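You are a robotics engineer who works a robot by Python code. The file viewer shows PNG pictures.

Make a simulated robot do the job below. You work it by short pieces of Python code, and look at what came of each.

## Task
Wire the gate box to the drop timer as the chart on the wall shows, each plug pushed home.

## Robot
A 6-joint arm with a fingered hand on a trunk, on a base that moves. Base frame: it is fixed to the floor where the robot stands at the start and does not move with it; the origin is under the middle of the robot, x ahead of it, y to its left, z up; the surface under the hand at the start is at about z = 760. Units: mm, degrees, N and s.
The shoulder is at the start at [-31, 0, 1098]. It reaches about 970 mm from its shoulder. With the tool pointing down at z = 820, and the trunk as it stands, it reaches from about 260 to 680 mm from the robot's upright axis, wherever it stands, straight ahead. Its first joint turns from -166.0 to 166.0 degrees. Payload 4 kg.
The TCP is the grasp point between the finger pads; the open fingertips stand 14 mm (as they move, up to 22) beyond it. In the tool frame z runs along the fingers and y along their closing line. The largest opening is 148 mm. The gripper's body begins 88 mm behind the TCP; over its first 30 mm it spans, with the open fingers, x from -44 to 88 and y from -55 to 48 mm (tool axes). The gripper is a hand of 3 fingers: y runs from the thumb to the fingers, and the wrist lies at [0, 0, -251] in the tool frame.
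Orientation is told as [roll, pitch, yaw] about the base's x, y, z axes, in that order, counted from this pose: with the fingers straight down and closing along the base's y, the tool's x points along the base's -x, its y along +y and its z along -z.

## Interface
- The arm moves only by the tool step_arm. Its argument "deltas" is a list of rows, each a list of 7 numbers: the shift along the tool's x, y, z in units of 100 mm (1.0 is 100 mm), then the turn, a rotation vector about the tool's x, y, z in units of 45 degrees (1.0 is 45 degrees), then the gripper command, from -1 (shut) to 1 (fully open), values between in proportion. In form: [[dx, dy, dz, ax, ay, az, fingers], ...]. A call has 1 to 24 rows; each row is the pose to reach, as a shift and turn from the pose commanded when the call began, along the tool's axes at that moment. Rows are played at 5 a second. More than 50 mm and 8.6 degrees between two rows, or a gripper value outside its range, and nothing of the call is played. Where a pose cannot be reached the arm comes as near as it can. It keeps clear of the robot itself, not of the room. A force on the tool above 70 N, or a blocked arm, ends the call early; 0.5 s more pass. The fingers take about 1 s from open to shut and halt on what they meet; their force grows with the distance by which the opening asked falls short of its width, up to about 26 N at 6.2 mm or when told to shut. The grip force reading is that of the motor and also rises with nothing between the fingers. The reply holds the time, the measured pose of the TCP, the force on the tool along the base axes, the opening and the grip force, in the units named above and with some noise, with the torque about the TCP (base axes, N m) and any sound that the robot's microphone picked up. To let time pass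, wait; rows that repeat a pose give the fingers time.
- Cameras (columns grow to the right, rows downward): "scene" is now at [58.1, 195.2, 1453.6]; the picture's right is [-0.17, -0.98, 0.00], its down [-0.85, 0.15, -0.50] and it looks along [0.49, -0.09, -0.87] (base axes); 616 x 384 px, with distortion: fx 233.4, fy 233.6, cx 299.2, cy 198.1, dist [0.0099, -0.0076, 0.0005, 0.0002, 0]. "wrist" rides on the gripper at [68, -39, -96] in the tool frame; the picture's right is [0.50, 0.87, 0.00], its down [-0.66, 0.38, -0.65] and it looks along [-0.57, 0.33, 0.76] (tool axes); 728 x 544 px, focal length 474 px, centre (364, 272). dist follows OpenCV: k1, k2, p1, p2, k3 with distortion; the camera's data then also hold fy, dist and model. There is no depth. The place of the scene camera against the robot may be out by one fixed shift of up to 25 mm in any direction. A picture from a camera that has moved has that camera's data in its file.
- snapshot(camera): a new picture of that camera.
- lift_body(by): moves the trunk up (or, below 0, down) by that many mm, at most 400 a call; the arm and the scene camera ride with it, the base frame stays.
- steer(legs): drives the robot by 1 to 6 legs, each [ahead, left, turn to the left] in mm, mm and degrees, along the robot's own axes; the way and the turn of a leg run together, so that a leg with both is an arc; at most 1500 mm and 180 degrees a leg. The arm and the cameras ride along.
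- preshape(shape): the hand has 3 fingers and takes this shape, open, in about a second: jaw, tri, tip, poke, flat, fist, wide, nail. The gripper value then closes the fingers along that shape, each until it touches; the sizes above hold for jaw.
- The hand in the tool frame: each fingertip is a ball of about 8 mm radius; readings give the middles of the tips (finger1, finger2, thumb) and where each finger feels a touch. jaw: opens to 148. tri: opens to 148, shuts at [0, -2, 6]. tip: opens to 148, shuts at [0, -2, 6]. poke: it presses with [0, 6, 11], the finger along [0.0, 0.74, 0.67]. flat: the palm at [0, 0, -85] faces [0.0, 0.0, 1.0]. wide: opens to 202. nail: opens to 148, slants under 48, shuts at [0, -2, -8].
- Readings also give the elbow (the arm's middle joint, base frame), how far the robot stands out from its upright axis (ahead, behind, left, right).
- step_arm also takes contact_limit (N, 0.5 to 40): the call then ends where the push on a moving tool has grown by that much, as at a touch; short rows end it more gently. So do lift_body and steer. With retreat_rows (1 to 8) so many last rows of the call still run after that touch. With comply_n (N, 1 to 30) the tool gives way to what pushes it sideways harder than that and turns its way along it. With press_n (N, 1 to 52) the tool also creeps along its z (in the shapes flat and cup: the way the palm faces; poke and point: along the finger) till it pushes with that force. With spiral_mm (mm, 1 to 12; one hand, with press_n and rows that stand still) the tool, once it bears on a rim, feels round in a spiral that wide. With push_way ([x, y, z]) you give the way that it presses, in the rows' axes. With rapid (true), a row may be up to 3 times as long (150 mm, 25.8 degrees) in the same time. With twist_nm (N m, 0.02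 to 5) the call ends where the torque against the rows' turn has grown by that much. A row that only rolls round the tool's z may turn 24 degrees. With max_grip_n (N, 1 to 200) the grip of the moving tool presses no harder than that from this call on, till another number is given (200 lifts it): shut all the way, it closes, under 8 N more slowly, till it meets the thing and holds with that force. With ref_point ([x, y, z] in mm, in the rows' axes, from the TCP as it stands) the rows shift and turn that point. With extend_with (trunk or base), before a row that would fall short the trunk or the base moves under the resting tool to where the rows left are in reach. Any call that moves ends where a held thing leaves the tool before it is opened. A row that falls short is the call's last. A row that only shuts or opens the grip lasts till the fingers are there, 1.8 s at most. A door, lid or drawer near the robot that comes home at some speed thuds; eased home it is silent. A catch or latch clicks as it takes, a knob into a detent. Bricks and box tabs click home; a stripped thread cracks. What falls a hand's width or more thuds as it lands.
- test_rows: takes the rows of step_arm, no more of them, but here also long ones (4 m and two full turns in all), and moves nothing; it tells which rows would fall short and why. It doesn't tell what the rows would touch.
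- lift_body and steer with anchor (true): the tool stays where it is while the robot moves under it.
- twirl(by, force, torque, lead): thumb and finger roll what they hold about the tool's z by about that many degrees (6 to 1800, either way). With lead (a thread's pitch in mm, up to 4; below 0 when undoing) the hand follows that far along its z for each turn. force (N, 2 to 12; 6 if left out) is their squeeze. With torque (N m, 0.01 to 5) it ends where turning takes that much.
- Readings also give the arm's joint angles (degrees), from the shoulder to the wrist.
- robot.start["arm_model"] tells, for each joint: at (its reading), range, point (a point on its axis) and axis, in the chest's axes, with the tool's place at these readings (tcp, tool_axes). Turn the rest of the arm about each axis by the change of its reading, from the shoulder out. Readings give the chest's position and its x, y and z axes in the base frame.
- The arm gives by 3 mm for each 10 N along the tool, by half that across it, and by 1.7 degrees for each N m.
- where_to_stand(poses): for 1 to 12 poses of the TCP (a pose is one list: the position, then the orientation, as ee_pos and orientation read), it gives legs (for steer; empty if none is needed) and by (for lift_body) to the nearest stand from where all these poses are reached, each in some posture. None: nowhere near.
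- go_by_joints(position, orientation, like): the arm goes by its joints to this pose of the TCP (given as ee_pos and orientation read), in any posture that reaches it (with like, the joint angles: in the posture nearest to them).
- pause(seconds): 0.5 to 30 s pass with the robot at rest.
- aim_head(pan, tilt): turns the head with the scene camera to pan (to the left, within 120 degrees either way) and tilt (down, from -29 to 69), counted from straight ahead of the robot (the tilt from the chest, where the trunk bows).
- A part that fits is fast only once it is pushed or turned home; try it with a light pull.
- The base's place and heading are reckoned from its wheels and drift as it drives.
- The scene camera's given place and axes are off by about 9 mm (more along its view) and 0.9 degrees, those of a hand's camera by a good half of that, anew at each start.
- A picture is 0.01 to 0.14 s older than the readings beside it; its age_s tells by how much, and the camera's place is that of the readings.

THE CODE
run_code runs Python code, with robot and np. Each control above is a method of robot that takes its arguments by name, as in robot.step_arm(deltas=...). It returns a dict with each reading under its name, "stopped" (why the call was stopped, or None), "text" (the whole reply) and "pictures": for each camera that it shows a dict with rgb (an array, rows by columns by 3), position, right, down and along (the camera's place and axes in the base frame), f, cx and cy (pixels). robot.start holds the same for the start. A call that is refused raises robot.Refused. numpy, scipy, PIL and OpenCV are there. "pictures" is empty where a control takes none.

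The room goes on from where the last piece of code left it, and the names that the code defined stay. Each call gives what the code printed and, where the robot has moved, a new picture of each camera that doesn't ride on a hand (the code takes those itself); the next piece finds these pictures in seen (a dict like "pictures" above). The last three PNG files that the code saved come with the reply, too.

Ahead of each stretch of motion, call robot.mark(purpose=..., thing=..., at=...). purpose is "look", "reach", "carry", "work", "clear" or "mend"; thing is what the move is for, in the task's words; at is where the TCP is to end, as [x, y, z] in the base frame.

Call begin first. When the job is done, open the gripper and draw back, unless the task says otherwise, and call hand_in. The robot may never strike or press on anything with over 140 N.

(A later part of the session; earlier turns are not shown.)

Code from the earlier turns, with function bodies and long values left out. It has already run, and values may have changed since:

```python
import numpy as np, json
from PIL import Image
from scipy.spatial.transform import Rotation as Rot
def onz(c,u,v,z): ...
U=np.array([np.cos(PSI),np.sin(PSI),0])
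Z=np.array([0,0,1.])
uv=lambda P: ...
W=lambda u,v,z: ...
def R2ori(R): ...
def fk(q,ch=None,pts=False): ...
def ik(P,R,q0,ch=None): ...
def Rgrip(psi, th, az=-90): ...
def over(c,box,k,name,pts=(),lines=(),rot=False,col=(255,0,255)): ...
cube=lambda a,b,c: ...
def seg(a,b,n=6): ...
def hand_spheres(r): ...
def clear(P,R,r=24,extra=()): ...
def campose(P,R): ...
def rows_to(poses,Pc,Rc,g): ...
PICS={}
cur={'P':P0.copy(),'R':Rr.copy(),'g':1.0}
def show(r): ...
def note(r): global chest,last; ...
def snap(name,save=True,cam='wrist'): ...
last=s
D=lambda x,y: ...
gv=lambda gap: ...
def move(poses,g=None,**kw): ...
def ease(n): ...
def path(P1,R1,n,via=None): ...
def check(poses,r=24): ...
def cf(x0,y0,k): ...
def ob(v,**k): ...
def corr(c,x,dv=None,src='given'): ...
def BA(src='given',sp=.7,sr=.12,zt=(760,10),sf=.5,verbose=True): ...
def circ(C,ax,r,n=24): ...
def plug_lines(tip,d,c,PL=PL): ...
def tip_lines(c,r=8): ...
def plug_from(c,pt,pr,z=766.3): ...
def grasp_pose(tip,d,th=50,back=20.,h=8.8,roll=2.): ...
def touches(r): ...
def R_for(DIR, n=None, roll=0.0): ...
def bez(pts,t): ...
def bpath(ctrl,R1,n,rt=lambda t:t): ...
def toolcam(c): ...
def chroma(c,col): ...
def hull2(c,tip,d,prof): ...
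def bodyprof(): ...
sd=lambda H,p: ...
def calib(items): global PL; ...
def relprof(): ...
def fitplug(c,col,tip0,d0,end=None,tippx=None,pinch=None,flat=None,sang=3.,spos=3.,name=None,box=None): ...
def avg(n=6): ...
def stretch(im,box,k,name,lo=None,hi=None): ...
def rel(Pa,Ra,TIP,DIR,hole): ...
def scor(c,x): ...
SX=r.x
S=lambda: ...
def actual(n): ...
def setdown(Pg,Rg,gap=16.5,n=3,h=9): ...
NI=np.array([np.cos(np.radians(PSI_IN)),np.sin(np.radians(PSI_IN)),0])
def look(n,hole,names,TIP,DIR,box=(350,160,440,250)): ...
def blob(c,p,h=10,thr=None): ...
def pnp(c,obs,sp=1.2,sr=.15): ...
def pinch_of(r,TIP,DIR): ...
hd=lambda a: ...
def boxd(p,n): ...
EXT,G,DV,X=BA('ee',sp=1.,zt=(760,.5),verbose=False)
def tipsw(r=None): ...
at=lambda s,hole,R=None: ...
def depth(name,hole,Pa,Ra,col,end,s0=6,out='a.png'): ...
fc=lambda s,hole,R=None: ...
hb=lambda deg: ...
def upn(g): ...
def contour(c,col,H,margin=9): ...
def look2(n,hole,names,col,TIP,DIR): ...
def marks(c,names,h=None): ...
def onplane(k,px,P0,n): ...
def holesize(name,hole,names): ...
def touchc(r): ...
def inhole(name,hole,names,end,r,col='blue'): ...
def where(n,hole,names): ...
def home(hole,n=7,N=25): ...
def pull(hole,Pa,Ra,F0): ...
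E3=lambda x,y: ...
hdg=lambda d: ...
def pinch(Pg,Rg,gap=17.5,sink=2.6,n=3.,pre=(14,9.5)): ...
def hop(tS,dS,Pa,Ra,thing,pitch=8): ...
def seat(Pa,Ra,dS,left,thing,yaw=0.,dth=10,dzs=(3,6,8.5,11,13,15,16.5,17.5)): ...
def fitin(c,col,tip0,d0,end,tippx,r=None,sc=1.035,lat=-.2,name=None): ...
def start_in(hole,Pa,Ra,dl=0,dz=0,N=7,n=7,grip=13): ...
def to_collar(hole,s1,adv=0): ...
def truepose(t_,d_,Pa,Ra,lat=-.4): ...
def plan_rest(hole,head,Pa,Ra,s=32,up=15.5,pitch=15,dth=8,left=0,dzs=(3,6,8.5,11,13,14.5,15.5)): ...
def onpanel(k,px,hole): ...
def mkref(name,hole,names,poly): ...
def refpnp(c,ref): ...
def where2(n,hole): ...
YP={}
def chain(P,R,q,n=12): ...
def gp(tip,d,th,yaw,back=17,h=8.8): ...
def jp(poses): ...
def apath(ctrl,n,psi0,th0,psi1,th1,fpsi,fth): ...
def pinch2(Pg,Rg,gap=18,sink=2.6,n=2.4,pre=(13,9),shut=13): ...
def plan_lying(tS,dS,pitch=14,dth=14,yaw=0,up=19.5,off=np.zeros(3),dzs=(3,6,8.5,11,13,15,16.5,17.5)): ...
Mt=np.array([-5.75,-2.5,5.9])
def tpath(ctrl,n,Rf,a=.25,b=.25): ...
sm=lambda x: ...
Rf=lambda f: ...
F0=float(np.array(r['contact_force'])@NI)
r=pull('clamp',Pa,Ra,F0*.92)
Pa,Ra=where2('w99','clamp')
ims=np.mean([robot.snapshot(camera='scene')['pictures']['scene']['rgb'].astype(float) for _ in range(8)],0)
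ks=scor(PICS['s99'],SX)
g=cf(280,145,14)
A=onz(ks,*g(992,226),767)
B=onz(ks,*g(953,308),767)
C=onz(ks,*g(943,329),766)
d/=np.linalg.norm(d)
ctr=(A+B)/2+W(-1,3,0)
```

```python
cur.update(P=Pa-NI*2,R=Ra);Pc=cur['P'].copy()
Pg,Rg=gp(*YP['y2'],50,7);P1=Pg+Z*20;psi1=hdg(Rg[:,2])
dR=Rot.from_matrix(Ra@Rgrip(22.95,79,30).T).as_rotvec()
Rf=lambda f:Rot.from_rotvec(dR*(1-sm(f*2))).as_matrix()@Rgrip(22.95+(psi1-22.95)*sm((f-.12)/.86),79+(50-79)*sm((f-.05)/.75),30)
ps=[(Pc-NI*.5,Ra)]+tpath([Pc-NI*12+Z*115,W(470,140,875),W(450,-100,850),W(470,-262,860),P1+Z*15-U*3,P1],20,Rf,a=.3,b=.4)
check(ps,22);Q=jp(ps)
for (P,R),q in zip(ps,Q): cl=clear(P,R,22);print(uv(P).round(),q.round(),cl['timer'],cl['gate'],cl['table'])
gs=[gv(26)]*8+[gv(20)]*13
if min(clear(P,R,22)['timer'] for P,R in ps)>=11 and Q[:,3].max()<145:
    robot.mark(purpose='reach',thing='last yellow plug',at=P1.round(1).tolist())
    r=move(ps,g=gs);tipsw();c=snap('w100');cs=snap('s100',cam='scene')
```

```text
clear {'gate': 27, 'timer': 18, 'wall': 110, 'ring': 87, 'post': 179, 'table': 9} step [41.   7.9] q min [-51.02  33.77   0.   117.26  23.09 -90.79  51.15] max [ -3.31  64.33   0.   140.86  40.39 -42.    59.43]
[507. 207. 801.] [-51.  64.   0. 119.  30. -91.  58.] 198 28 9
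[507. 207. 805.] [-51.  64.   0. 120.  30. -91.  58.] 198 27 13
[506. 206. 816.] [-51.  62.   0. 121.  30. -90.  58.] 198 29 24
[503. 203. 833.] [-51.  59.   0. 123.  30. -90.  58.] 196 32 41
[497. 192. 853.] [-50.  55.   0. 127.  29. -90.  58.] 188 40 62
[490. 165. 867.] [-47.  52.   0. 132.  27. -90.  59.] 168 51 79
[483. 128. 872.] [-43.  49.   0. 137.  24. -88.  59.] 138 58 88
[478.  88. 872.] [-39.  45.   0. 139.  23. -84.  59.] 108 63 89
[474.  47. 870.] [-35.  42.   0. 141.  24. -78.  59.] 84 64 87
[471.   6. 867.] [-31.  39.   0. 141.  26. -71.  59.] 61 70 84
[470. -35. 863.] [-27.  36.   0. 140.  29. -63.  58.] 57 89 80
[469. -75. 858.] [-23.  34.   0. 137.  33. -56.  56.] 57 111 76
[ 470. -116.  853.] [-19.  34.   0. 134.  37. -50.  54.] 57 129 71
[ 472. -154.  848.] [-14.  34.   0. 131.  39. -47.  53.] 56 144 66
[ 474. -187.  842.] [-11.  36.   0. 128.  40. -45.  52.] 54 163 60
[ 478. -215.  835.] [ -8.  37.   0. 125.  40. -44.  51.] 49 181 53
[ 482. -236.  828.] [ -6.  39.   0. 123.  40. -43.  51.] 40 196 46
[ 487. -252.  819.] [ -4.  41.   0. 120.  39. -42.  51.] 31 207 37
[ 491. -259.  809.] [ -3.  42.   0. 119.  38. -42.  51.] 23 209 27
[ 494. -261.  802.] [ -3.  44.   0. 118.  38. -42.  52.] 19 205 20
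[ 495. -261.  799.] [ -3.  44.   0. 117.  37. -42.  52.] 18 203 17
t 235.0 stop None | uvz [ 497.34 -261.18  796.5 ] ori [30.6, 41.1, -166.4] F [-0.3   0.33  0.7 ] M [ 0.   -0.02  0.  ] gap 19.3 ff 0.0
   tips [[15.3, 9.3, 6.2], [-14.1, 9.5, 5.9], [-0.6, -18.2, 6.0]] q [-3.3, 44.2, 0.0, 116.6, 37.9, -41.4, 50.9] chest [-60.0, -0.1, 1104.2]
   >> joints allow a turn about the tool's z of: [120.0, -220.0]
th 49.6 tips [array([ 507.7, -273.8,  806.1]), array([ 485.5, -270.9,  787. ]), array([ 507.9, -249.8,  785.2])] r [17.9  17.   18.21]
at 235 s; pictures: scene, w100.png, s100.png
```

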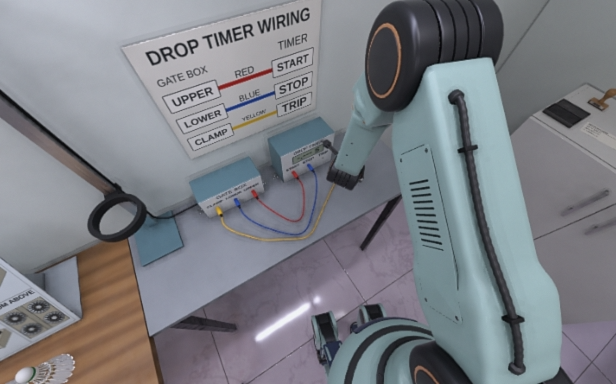

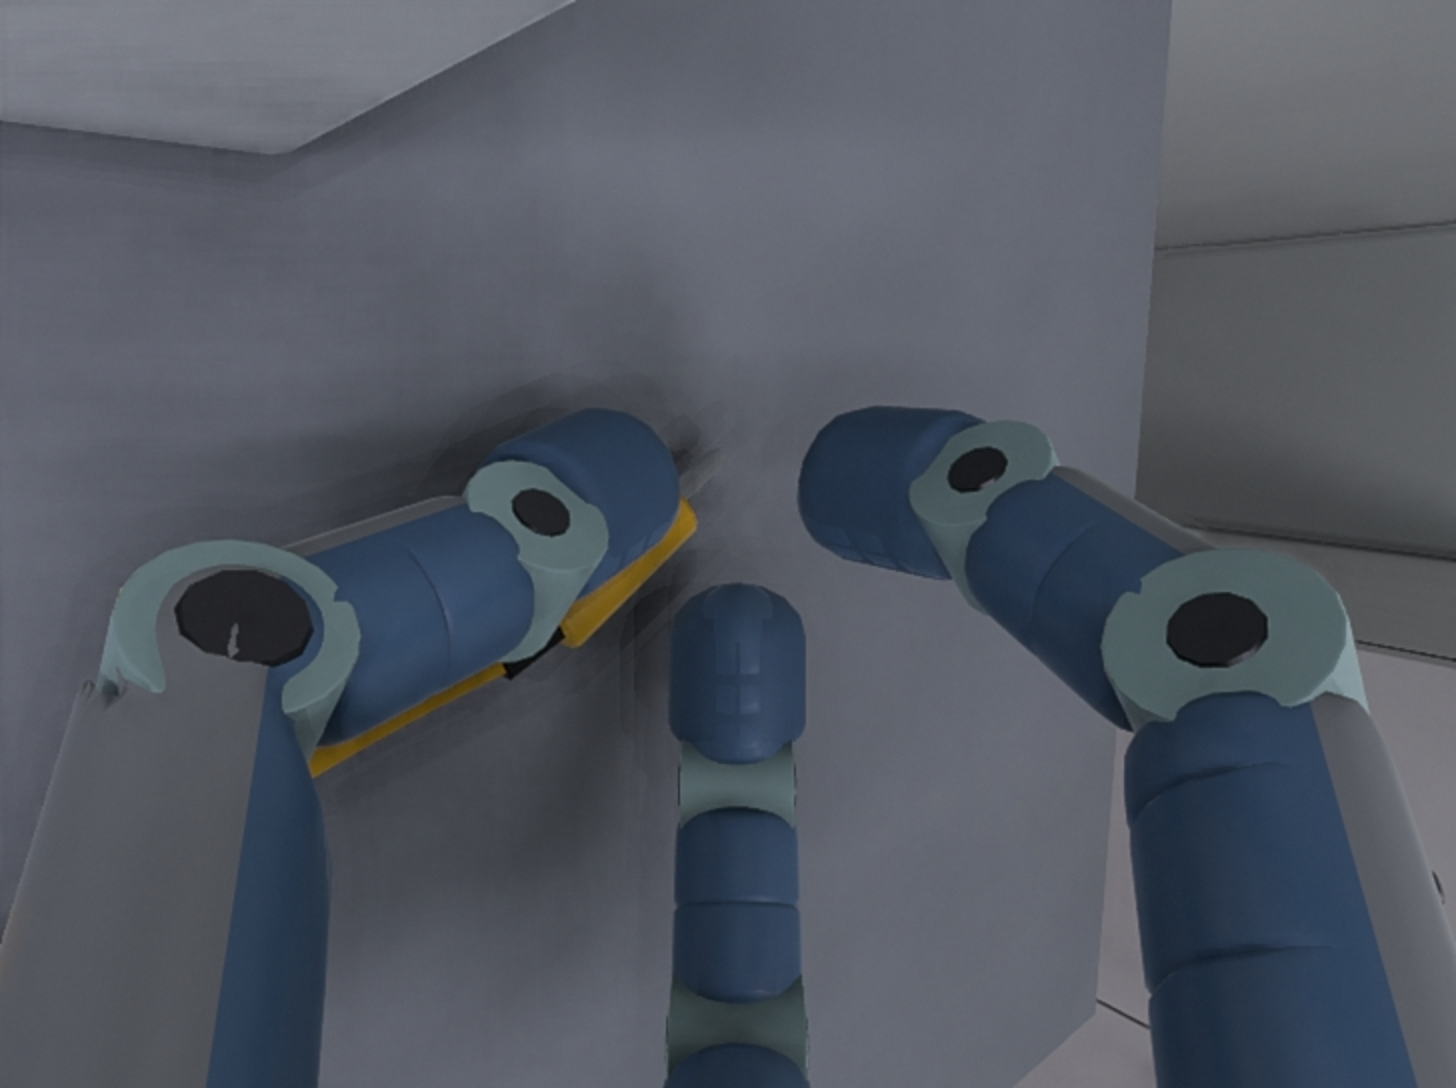

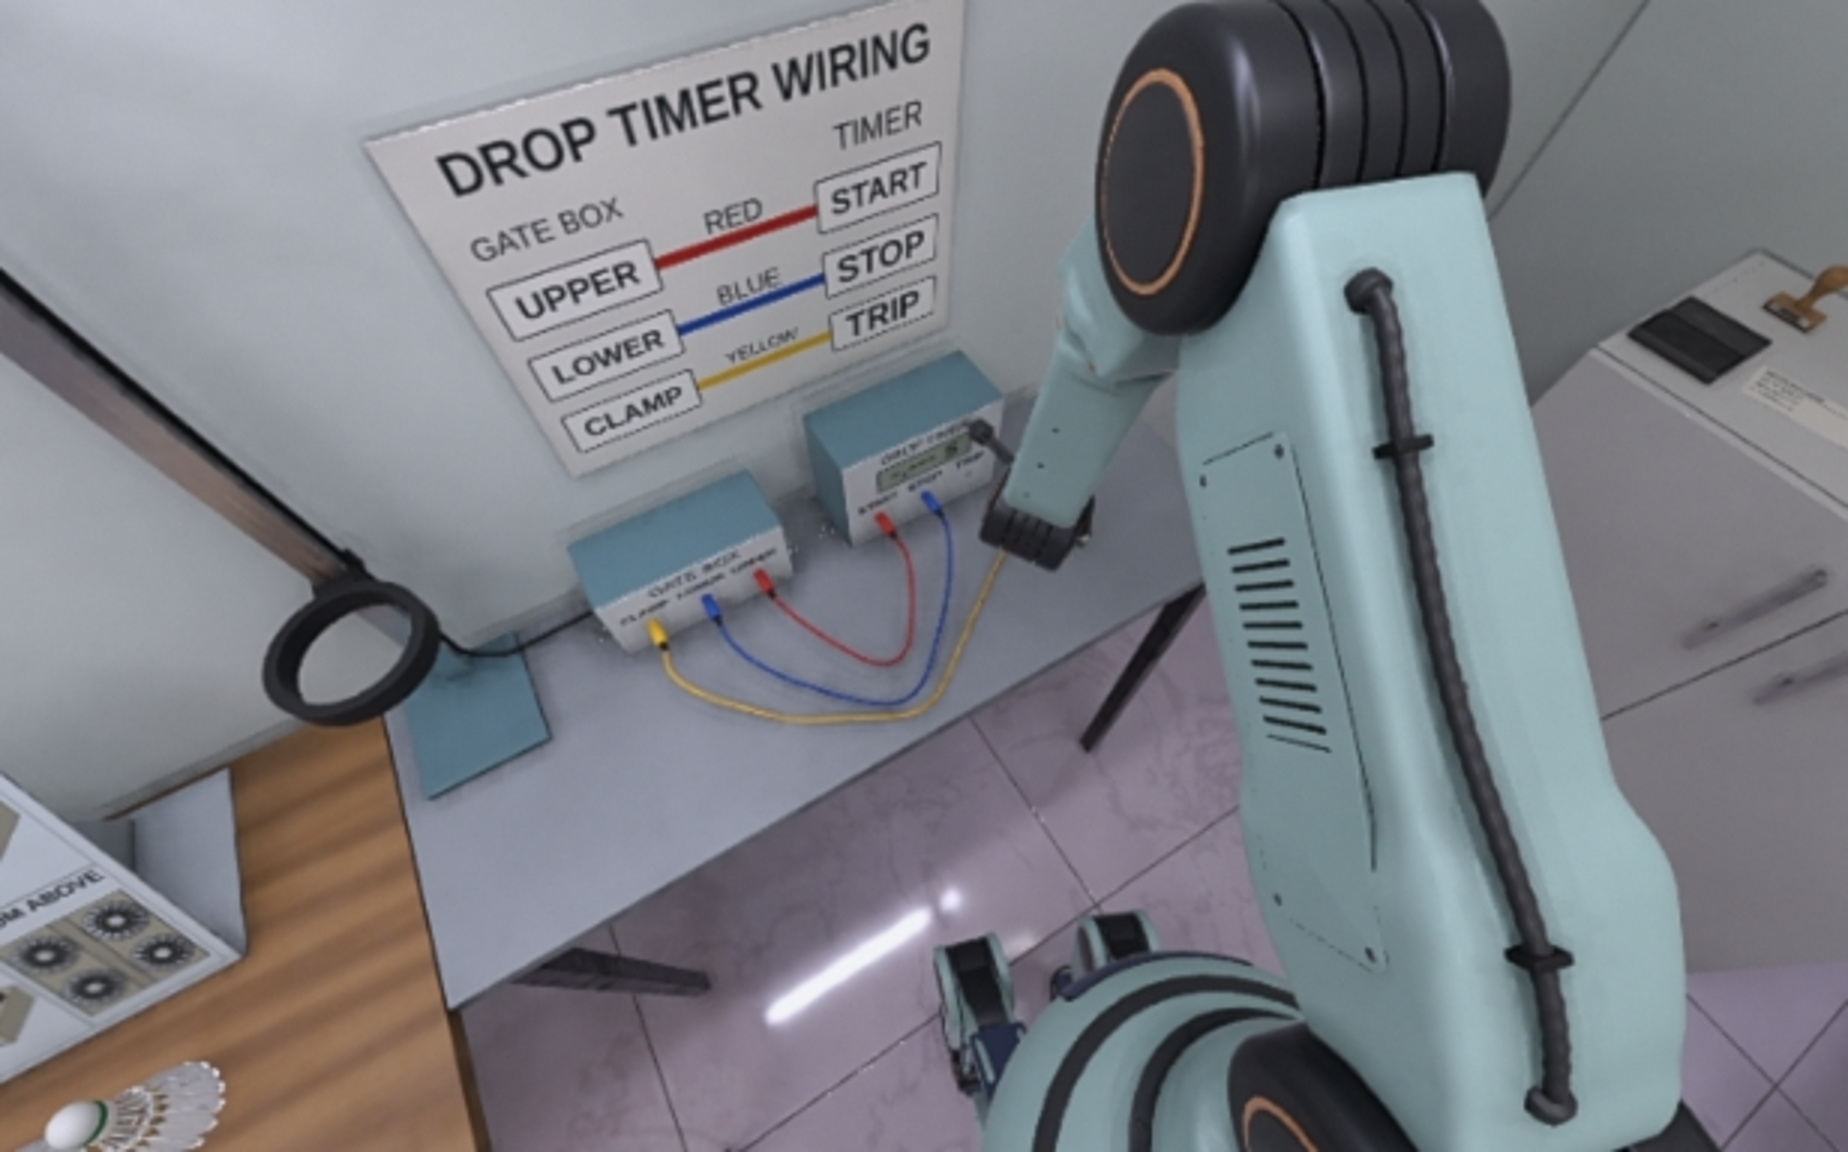

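```python
im=avg(6);c['rgb']=np.clip(im,0,255).astype(np.uint8);k=corr(c,EXT,None,'ee')
t0,d0=plug_from(k,D(723,452),D(503,667))
t_,d_=fitplug(k,'yellow',t0,d0,end=np.array(D(503,667)),tippx=np.array(D(721,454)),flat=766.1,name='a.png');print('y2',uv(t_),hdg(d_))
print('timer foot',[uv(onz(k,*D(*p),760)).round(1) for p in[(3,122),(270,153),(295,150),(570,3)]])
for th,yaw in((48,5),(50,5),(50,7)):
    Pg,Rg=gp(t_,d_,th,yaw,back=17);print(th,yaw,uv(Pg),clear(Pg,Rg,18))
```

```text
plug [ 511.09 -283.23  766.3 ] heading -35.3 len 49.8
fit n 124 rms 0.23 mean -0.09 dx [-0.18  0.26 -0.2   0.16  0.05]
y2 [ 511.27 -283.47  766.09] -35.5
timer foot [array([ 550. , -193.6,  760. ]), array([ 550.3, -218.8,  760. ]), array([ 551. , -221.7,  760. ]), array([ 575.5, -260.9,  760. ])]
48 5 [ 494.42 -259.67  778.94] {'gate': 192, 'timer': 14, 'wall': 106, 'ring': 401, 'post': 490, 'table': 0}
50 5 [ 494.2  -259.39  778.97] {'gate': 189, 'timer': 16, 'wall': 108, 'ring': 398, 'post': 487, 'table': 0}
50 7 [ 494.24 -259.41  778.97] {'gate': 195, 'timer': 19, 'wall': 111, 'ring': 403, 'post': 493, 'table': 0}
at 235 s; pictures: a.png
```

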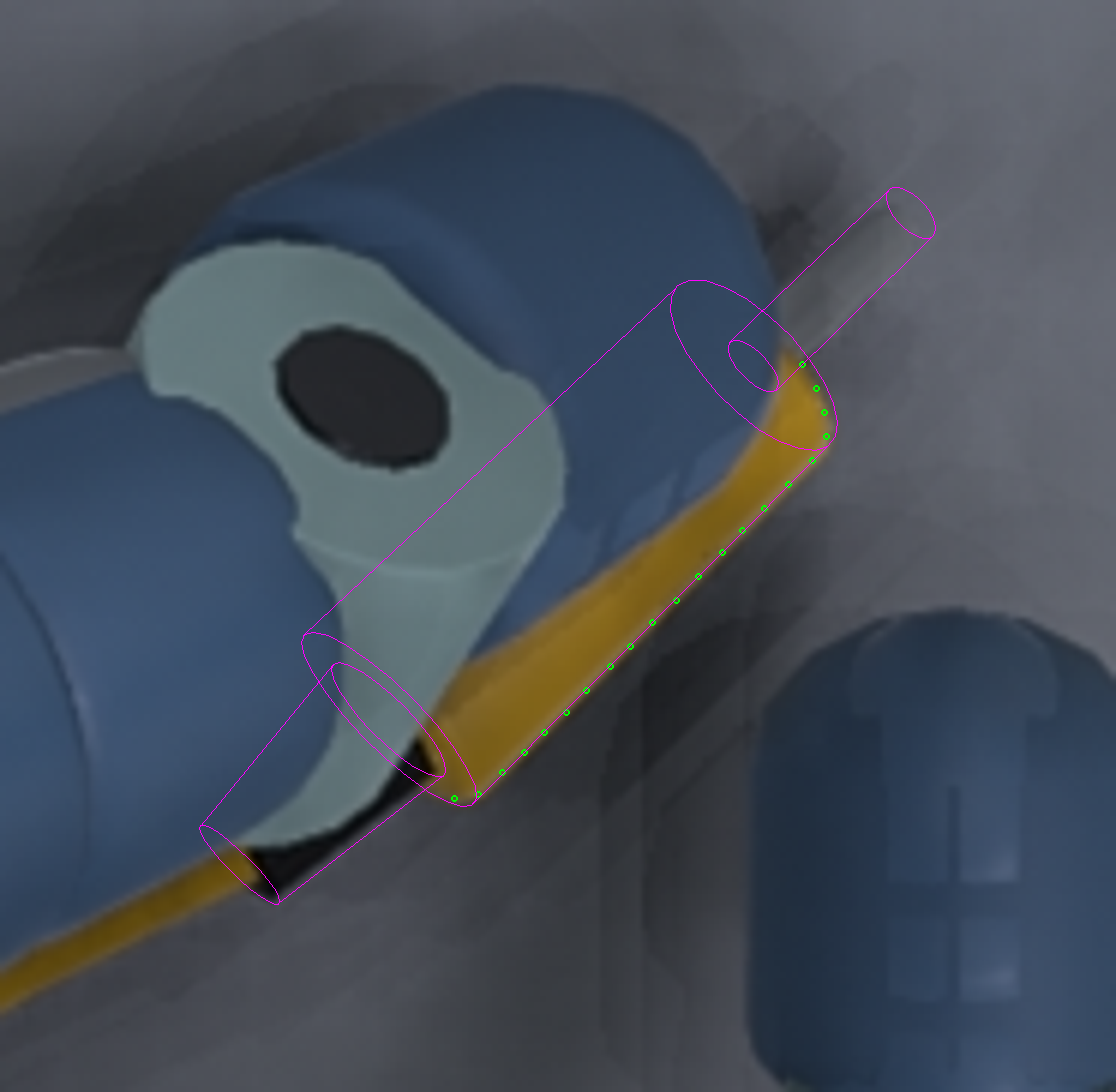

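```python
cur.update(P=c['ee'][0],R=c['ee'][1])
Pg,Rg=gp(t_,d_,48,5,back=15.5);Pg=Pg-np.cross(Z,d_)*.8
robot.mark(purpose='reach',thing='last yellow plug',at=Pg.round(1).tolist())
r=pinch2(Pg,Rg,gap=18,pre=(13.5,9.5),shut=10,sink=2.9)
c=snap('w101');Pa,Ra=c['ee'];T_=np.array(last['fingertips']);print('spread',np.linalg.norm(T_[1]-T_[2]),'cmd',uv(cur['P']))
im=avg(6);c['rgb']=np.clip(im,0,255).astype(np.uint8);k=corr(c,EXT,None,'ee')
t_,d_=fitplug(k,'yellow',t_,d_,flat=766.1,name='a.png');print('y2',uv(t_),hdg(d_))
TIP,DIR,Qt,p_=truepose(t_,d_,Pa,Ra);print('Q world',uv(Pa+Ra@Qt))
```

```text
t 237.3 stop stopped in row 8: the force on the tool changed by as much as was asked; the commanded pose now lies on the row's line, as far along as the tool got | uvz [ 494.13 -261.98  779.6 ] ori [29.3, 40.1, -169.5] F [ 0.24 -0.2   0.8 ] M [ 0.03 -0.01  0.04] gap 17.9 ff 0.0
   tips [[15.3, 9.3, 6.2], [-14.7, 8.1, 6.3], [0.2, -16.4, 5.4]] q [-3.6, 46.4, 0.0, 114.7, 40.9, -40.5, 50.4] chest [-60.2, -0.1, 1104.1]
   >> touch: [-, -, [-4.5, -18.1, 15.1]]
   >> joints allow a turn about the tool's z of: [120.0, -220.0]
   >> stopped in row 8: the force on the tool changed by as much as was asked; the commanded pose now lies on the row's line, as far along as the tool got
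th 48.2 tips [array([ 504.2, -275.2,  788.8]), array([ 482.2, -270.1,  769. ]), array([ 504.5, -252. ,  770. ])] r [17.9  16.78 16.4 ]
  touch th [  1.8  -3.6 -10.1]
t 238.0 stop None | uvz [ 496.38 -261.99  779.  ] ori [29.3, 40.2, -169.4] F [0.22 1.41 3.9 ] M [ 0.05 -0.04  0.04] gap 13.2 ff 2.7
   tips [[8.8, 6.3, 4.4], [-11.9, 7.7, 6.5], [0.5, -12.9, 4.7]] q [-3.7, 46.7, 0.0, 114.4, 40.8, -40.6, 50.6] chest [-60.2, 0.1, 1104.2]
   >> touch: [-, [-9.5, 1.9, 6.9], [-4.5, -12.3, 10.8]]
   >> joints allow a turn about the tool's z of: [120.0, -220.0]
th 48.2 tips [array([ 502.1, -270.8,  784.1]), array([ 486.9, -270.3,  769.9]), array([ 505. , -254.5,  771.4])] r [10.82 14.17 12.91]
  touch f2 [ 4.7  4.1 -0.9]
  touch th [-1.2 -3.3 -7.1]
spread 24.111408088288833 cmd [ 494.13 -261.98  776.7 ]
fit n 144 rms 0.66 mean 0.25 dx [ 0.54 -1.61  0.01 -3.85 -0.87]
y2 [ 513.   -283.88  766.11] -31.5
scale 1.018 TIP [ 6.    5.82 31.25] Q [-10.26  -4.25   9.84] lat -0.85 p 28.7
Q world [ 495.24 -262.91  764.23]
at 238 s; pictures: scene, w101.png, a.png
```

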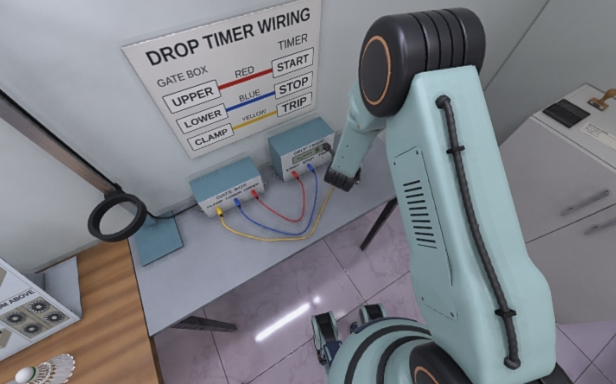

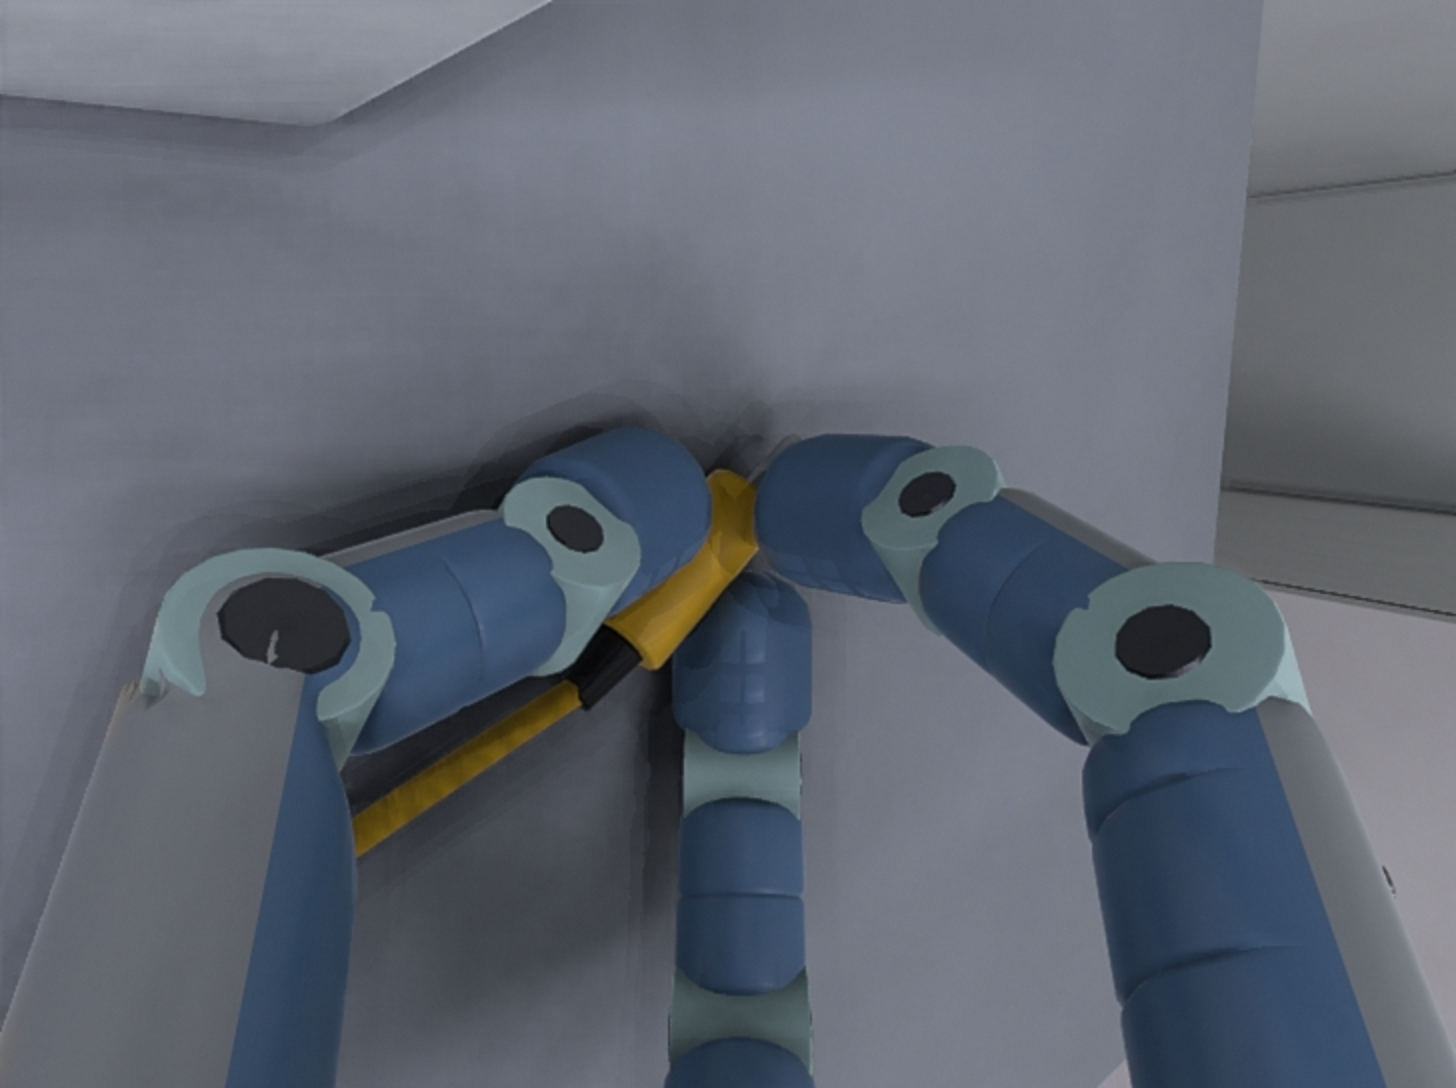

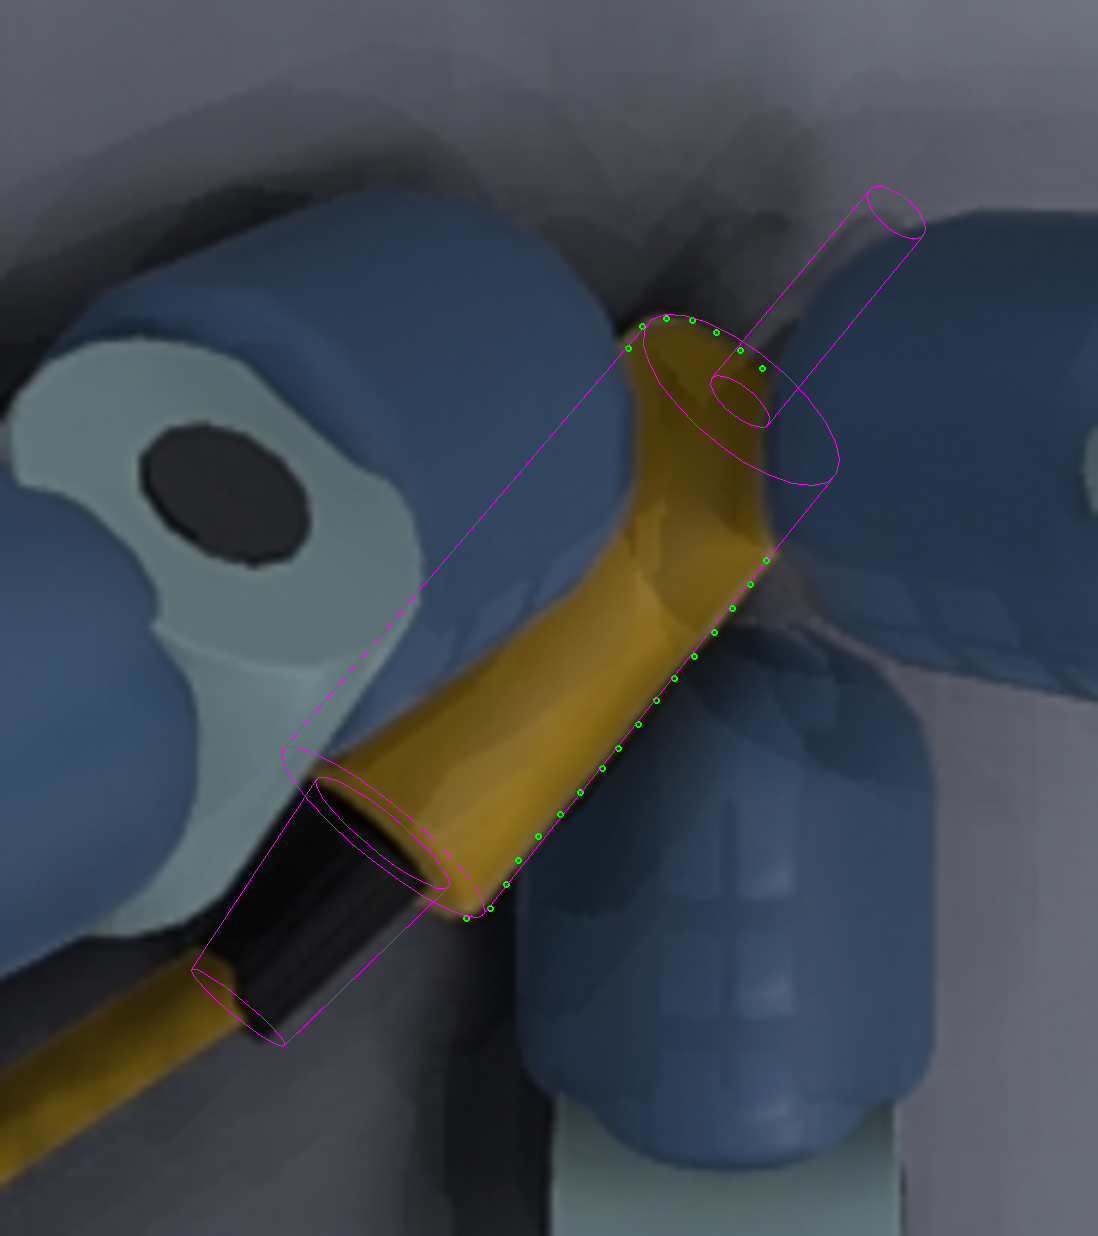

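```python
Pc=cur['P']+Z*.6;M0=Pc+Rg@Mt;psi0=hdg(Rg[:,2]);M1=W(490,-177,M0[2]);ps=[]
for t in np.minimum(ease(10),1):
    R=Rgrip(psi0+(0-psi0)*t,48,30);ps.append((M0+(M1-M0)*t-U*14*t*(1-t)*2-R@Mt,R))
check(ps,13);print([clear(P,R,13)['timer'] for P,R in ps])
robot.mark(purpose='carry',thing='last yellow plug, slid along the table toward TRIP',at=ps[-1][0].round(1).tolist())
r=move(ps);tipsw()
c=snap('w102');Pa,Ra=c['ee'];T_=np.array(last['fingertips']);print('spread',np.linalg.norm(T_[1]-T_[2]),'cmd',uv(cur['P']))
```

```text
clear {'gate': 146, 'timer': 19, 'wall': 111, 'ring': 404, 'post': 483, 'table': 0} step [10.7  3.8] q min [ -3.39  44.88   0.   116.05   1.86 -47.56  52.47] max [ -1.64  46.52   0.   125.82  37.18 -41.2   59.66]
[19, 25, 32, 39, 46, 45, 44, 43, 41, 39]
t 240.4 stop None | uvz [ 491.69 -175.99  777.1 ] ori [29.4, 40.1, -139.0] F [-0.13 -1.45  3.5 ] M [-0.02  0.01 -0.01] gap 12.7 ff 2.3
   tips [[8.8, 6.3, 4.4], [-11.9, 7.7, 6.5], [0.0, -12.1, 5.2]] q [-1.9, 44.8, 0.0, 125.6, 2.4, -47.4, 59.3] chest [-60.2, -0.1, 1104.1]
   >> touch: [-, [-9.3, 2.4, 6.2], [-4.2, -10.0, 8.9]]
   >> joints allow a turn about the tool's z of: [110.0, -230.0]
th 48.2 tips [array([ 501.1, -180.7,  782.2]), array([ 487.7, -188. ,  768. ]), array([ 495.3, -166.2,  769.1])] r [10.82 14.17 12.1 ]
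  touch f2 [ 1.7  5.7 -0.1]
  touch th [-0.4 -4.  -4.4]
spread 23.137415586015656 cmd [ 490.05 -176.26  777.3 ]
at 240 s; pictures: scene, w102.png
```

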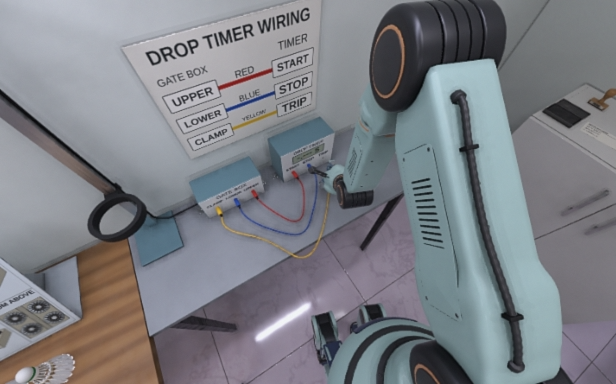

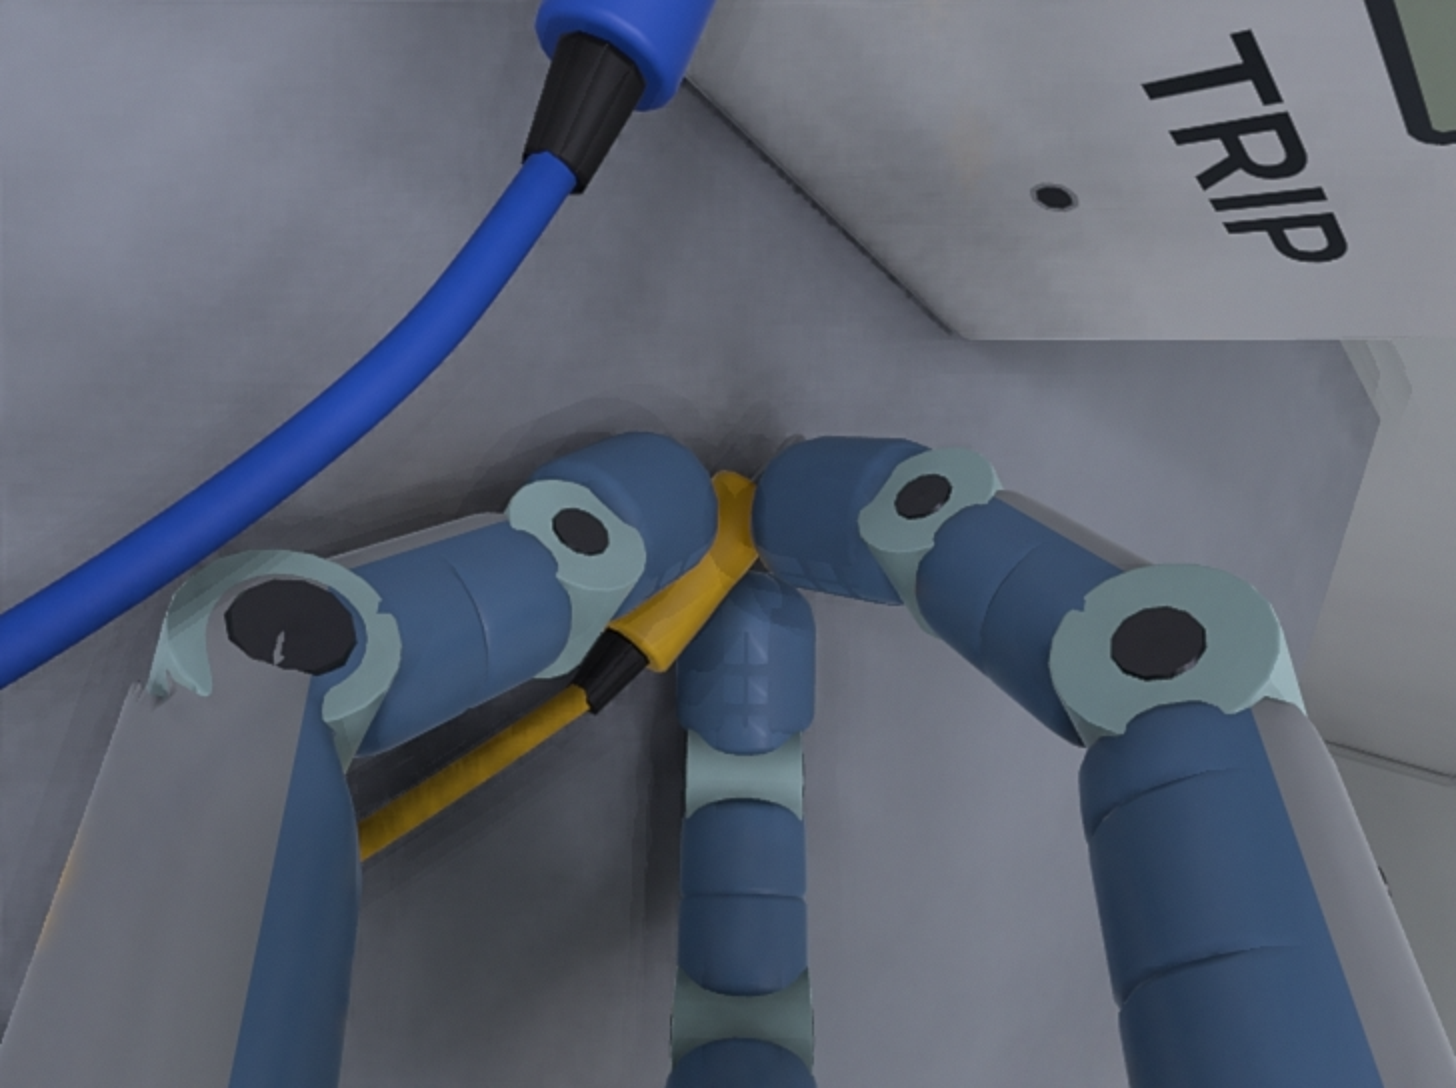

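```python
Pc,Rg=cur['P'].copy(),cur['R']
robot.mark(purpose='reach',thing='last yellow plug, pinch low on the barrel',at=(Pc-Z*.8).round(1).tolist())
r=move([(Pc+Z*.4,Rg),(Pc+Z*.4,Rg),(Pc-Z*.3,Rg),(Pc-Z*.9,Rg),(Pc-Z*.9,Rg),(Pc-Z*.9,Rg)],g=[gv(18)]*3+[gv(10)]*3,max_grip_n=2.4);tipsw()
c=snap('w103');T_=np.array(last['fingertips']);print('spread',np.linalg.norm(T_[1]-T_[2]))
im=avg(6);c['rgb']=np.clip(im,0,255).astype(np.uint8)
Pa,Ra=pnp(c,marks(c,['trip']));k=corr(dict(c,ee=(Pa,Ra)),EXT,None,'ee')
t0,d0=plug_from(k,D(800,438),D(586,698))
t_,d_=fitplug(k,'yellow',t0,d0,flat=766.1,name='a.png');print('y2',uv(t_),hdg(d_))
TIP,DIR,Qt,p_=truepose(t_,d_,Pa,Ra);print('Q world',uv(Pa+Ra@Qt))
over(k,(0,0,728,544),2,'b.png',[X['trip'],X['stop']-NI*28.5,X['stop']-NI*39],[])
```

```text
t 242.1 stop None | uvz [ 491.91 -175.97  778.1 ] ori [29.3, 40.1, -139.1] F [-0.73  1.46  3.7 ] M [ 0.03 -0.    0.03] gap 13.4 ff 2.9
   tips [[8.8, 5.8, 3.6], [-11.8, 8.3, 5.2], [0.0, -12.1, 5.2]] q [-1.8, 44.8, 0.0, 125.5, 2.0, -47.3, 59.6] chest [-60.6, -1.5, 1102.8]
   >> mean force: [-1.51, 1.33, 4.93]
   >> touch: [-, [-10.3, 2.6, 6.9], [-5.4, -10.8, 10.9]]
   >> joints allow a turn about the tool's z of: [110.0, -230.0]
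th 48.2 tips [array([ 500.7, -180. ,  783.5]), array([ 487. , -188.1,  770.1]), array([ 495.5, -166.2,  770.1])] r [10.54 14.43 12.1 ]
  touch f2 [ 2.3  5.2 -2.3]
  touch th [ 0.1 -4.1 -6.8]
spread 23.566925976885486
pnp ['trip'] dx [ 0.13  1.14 -0.79 -0.01  0.01  0.02] res px 0.03
plug [ 516.85 -184.24  766.3 ] heading -1.0 len 48.7
fit n 125 rms 0.41 mean 0.1 dx [ 0.22 -0.37 -0.2   1.31  0.26]
y2 [ 517.69 -185.78  766.1 ] -2.4
scale 1.026 TIP [ 6.45  7.17 31.01] Q [-9.94 -3.69  9.11] lat -0.47 p 29.4
Q world [ 491.61 -176.58  763.45]
at 242 s; pictures: scene, w103.png, a.png, b.png
```

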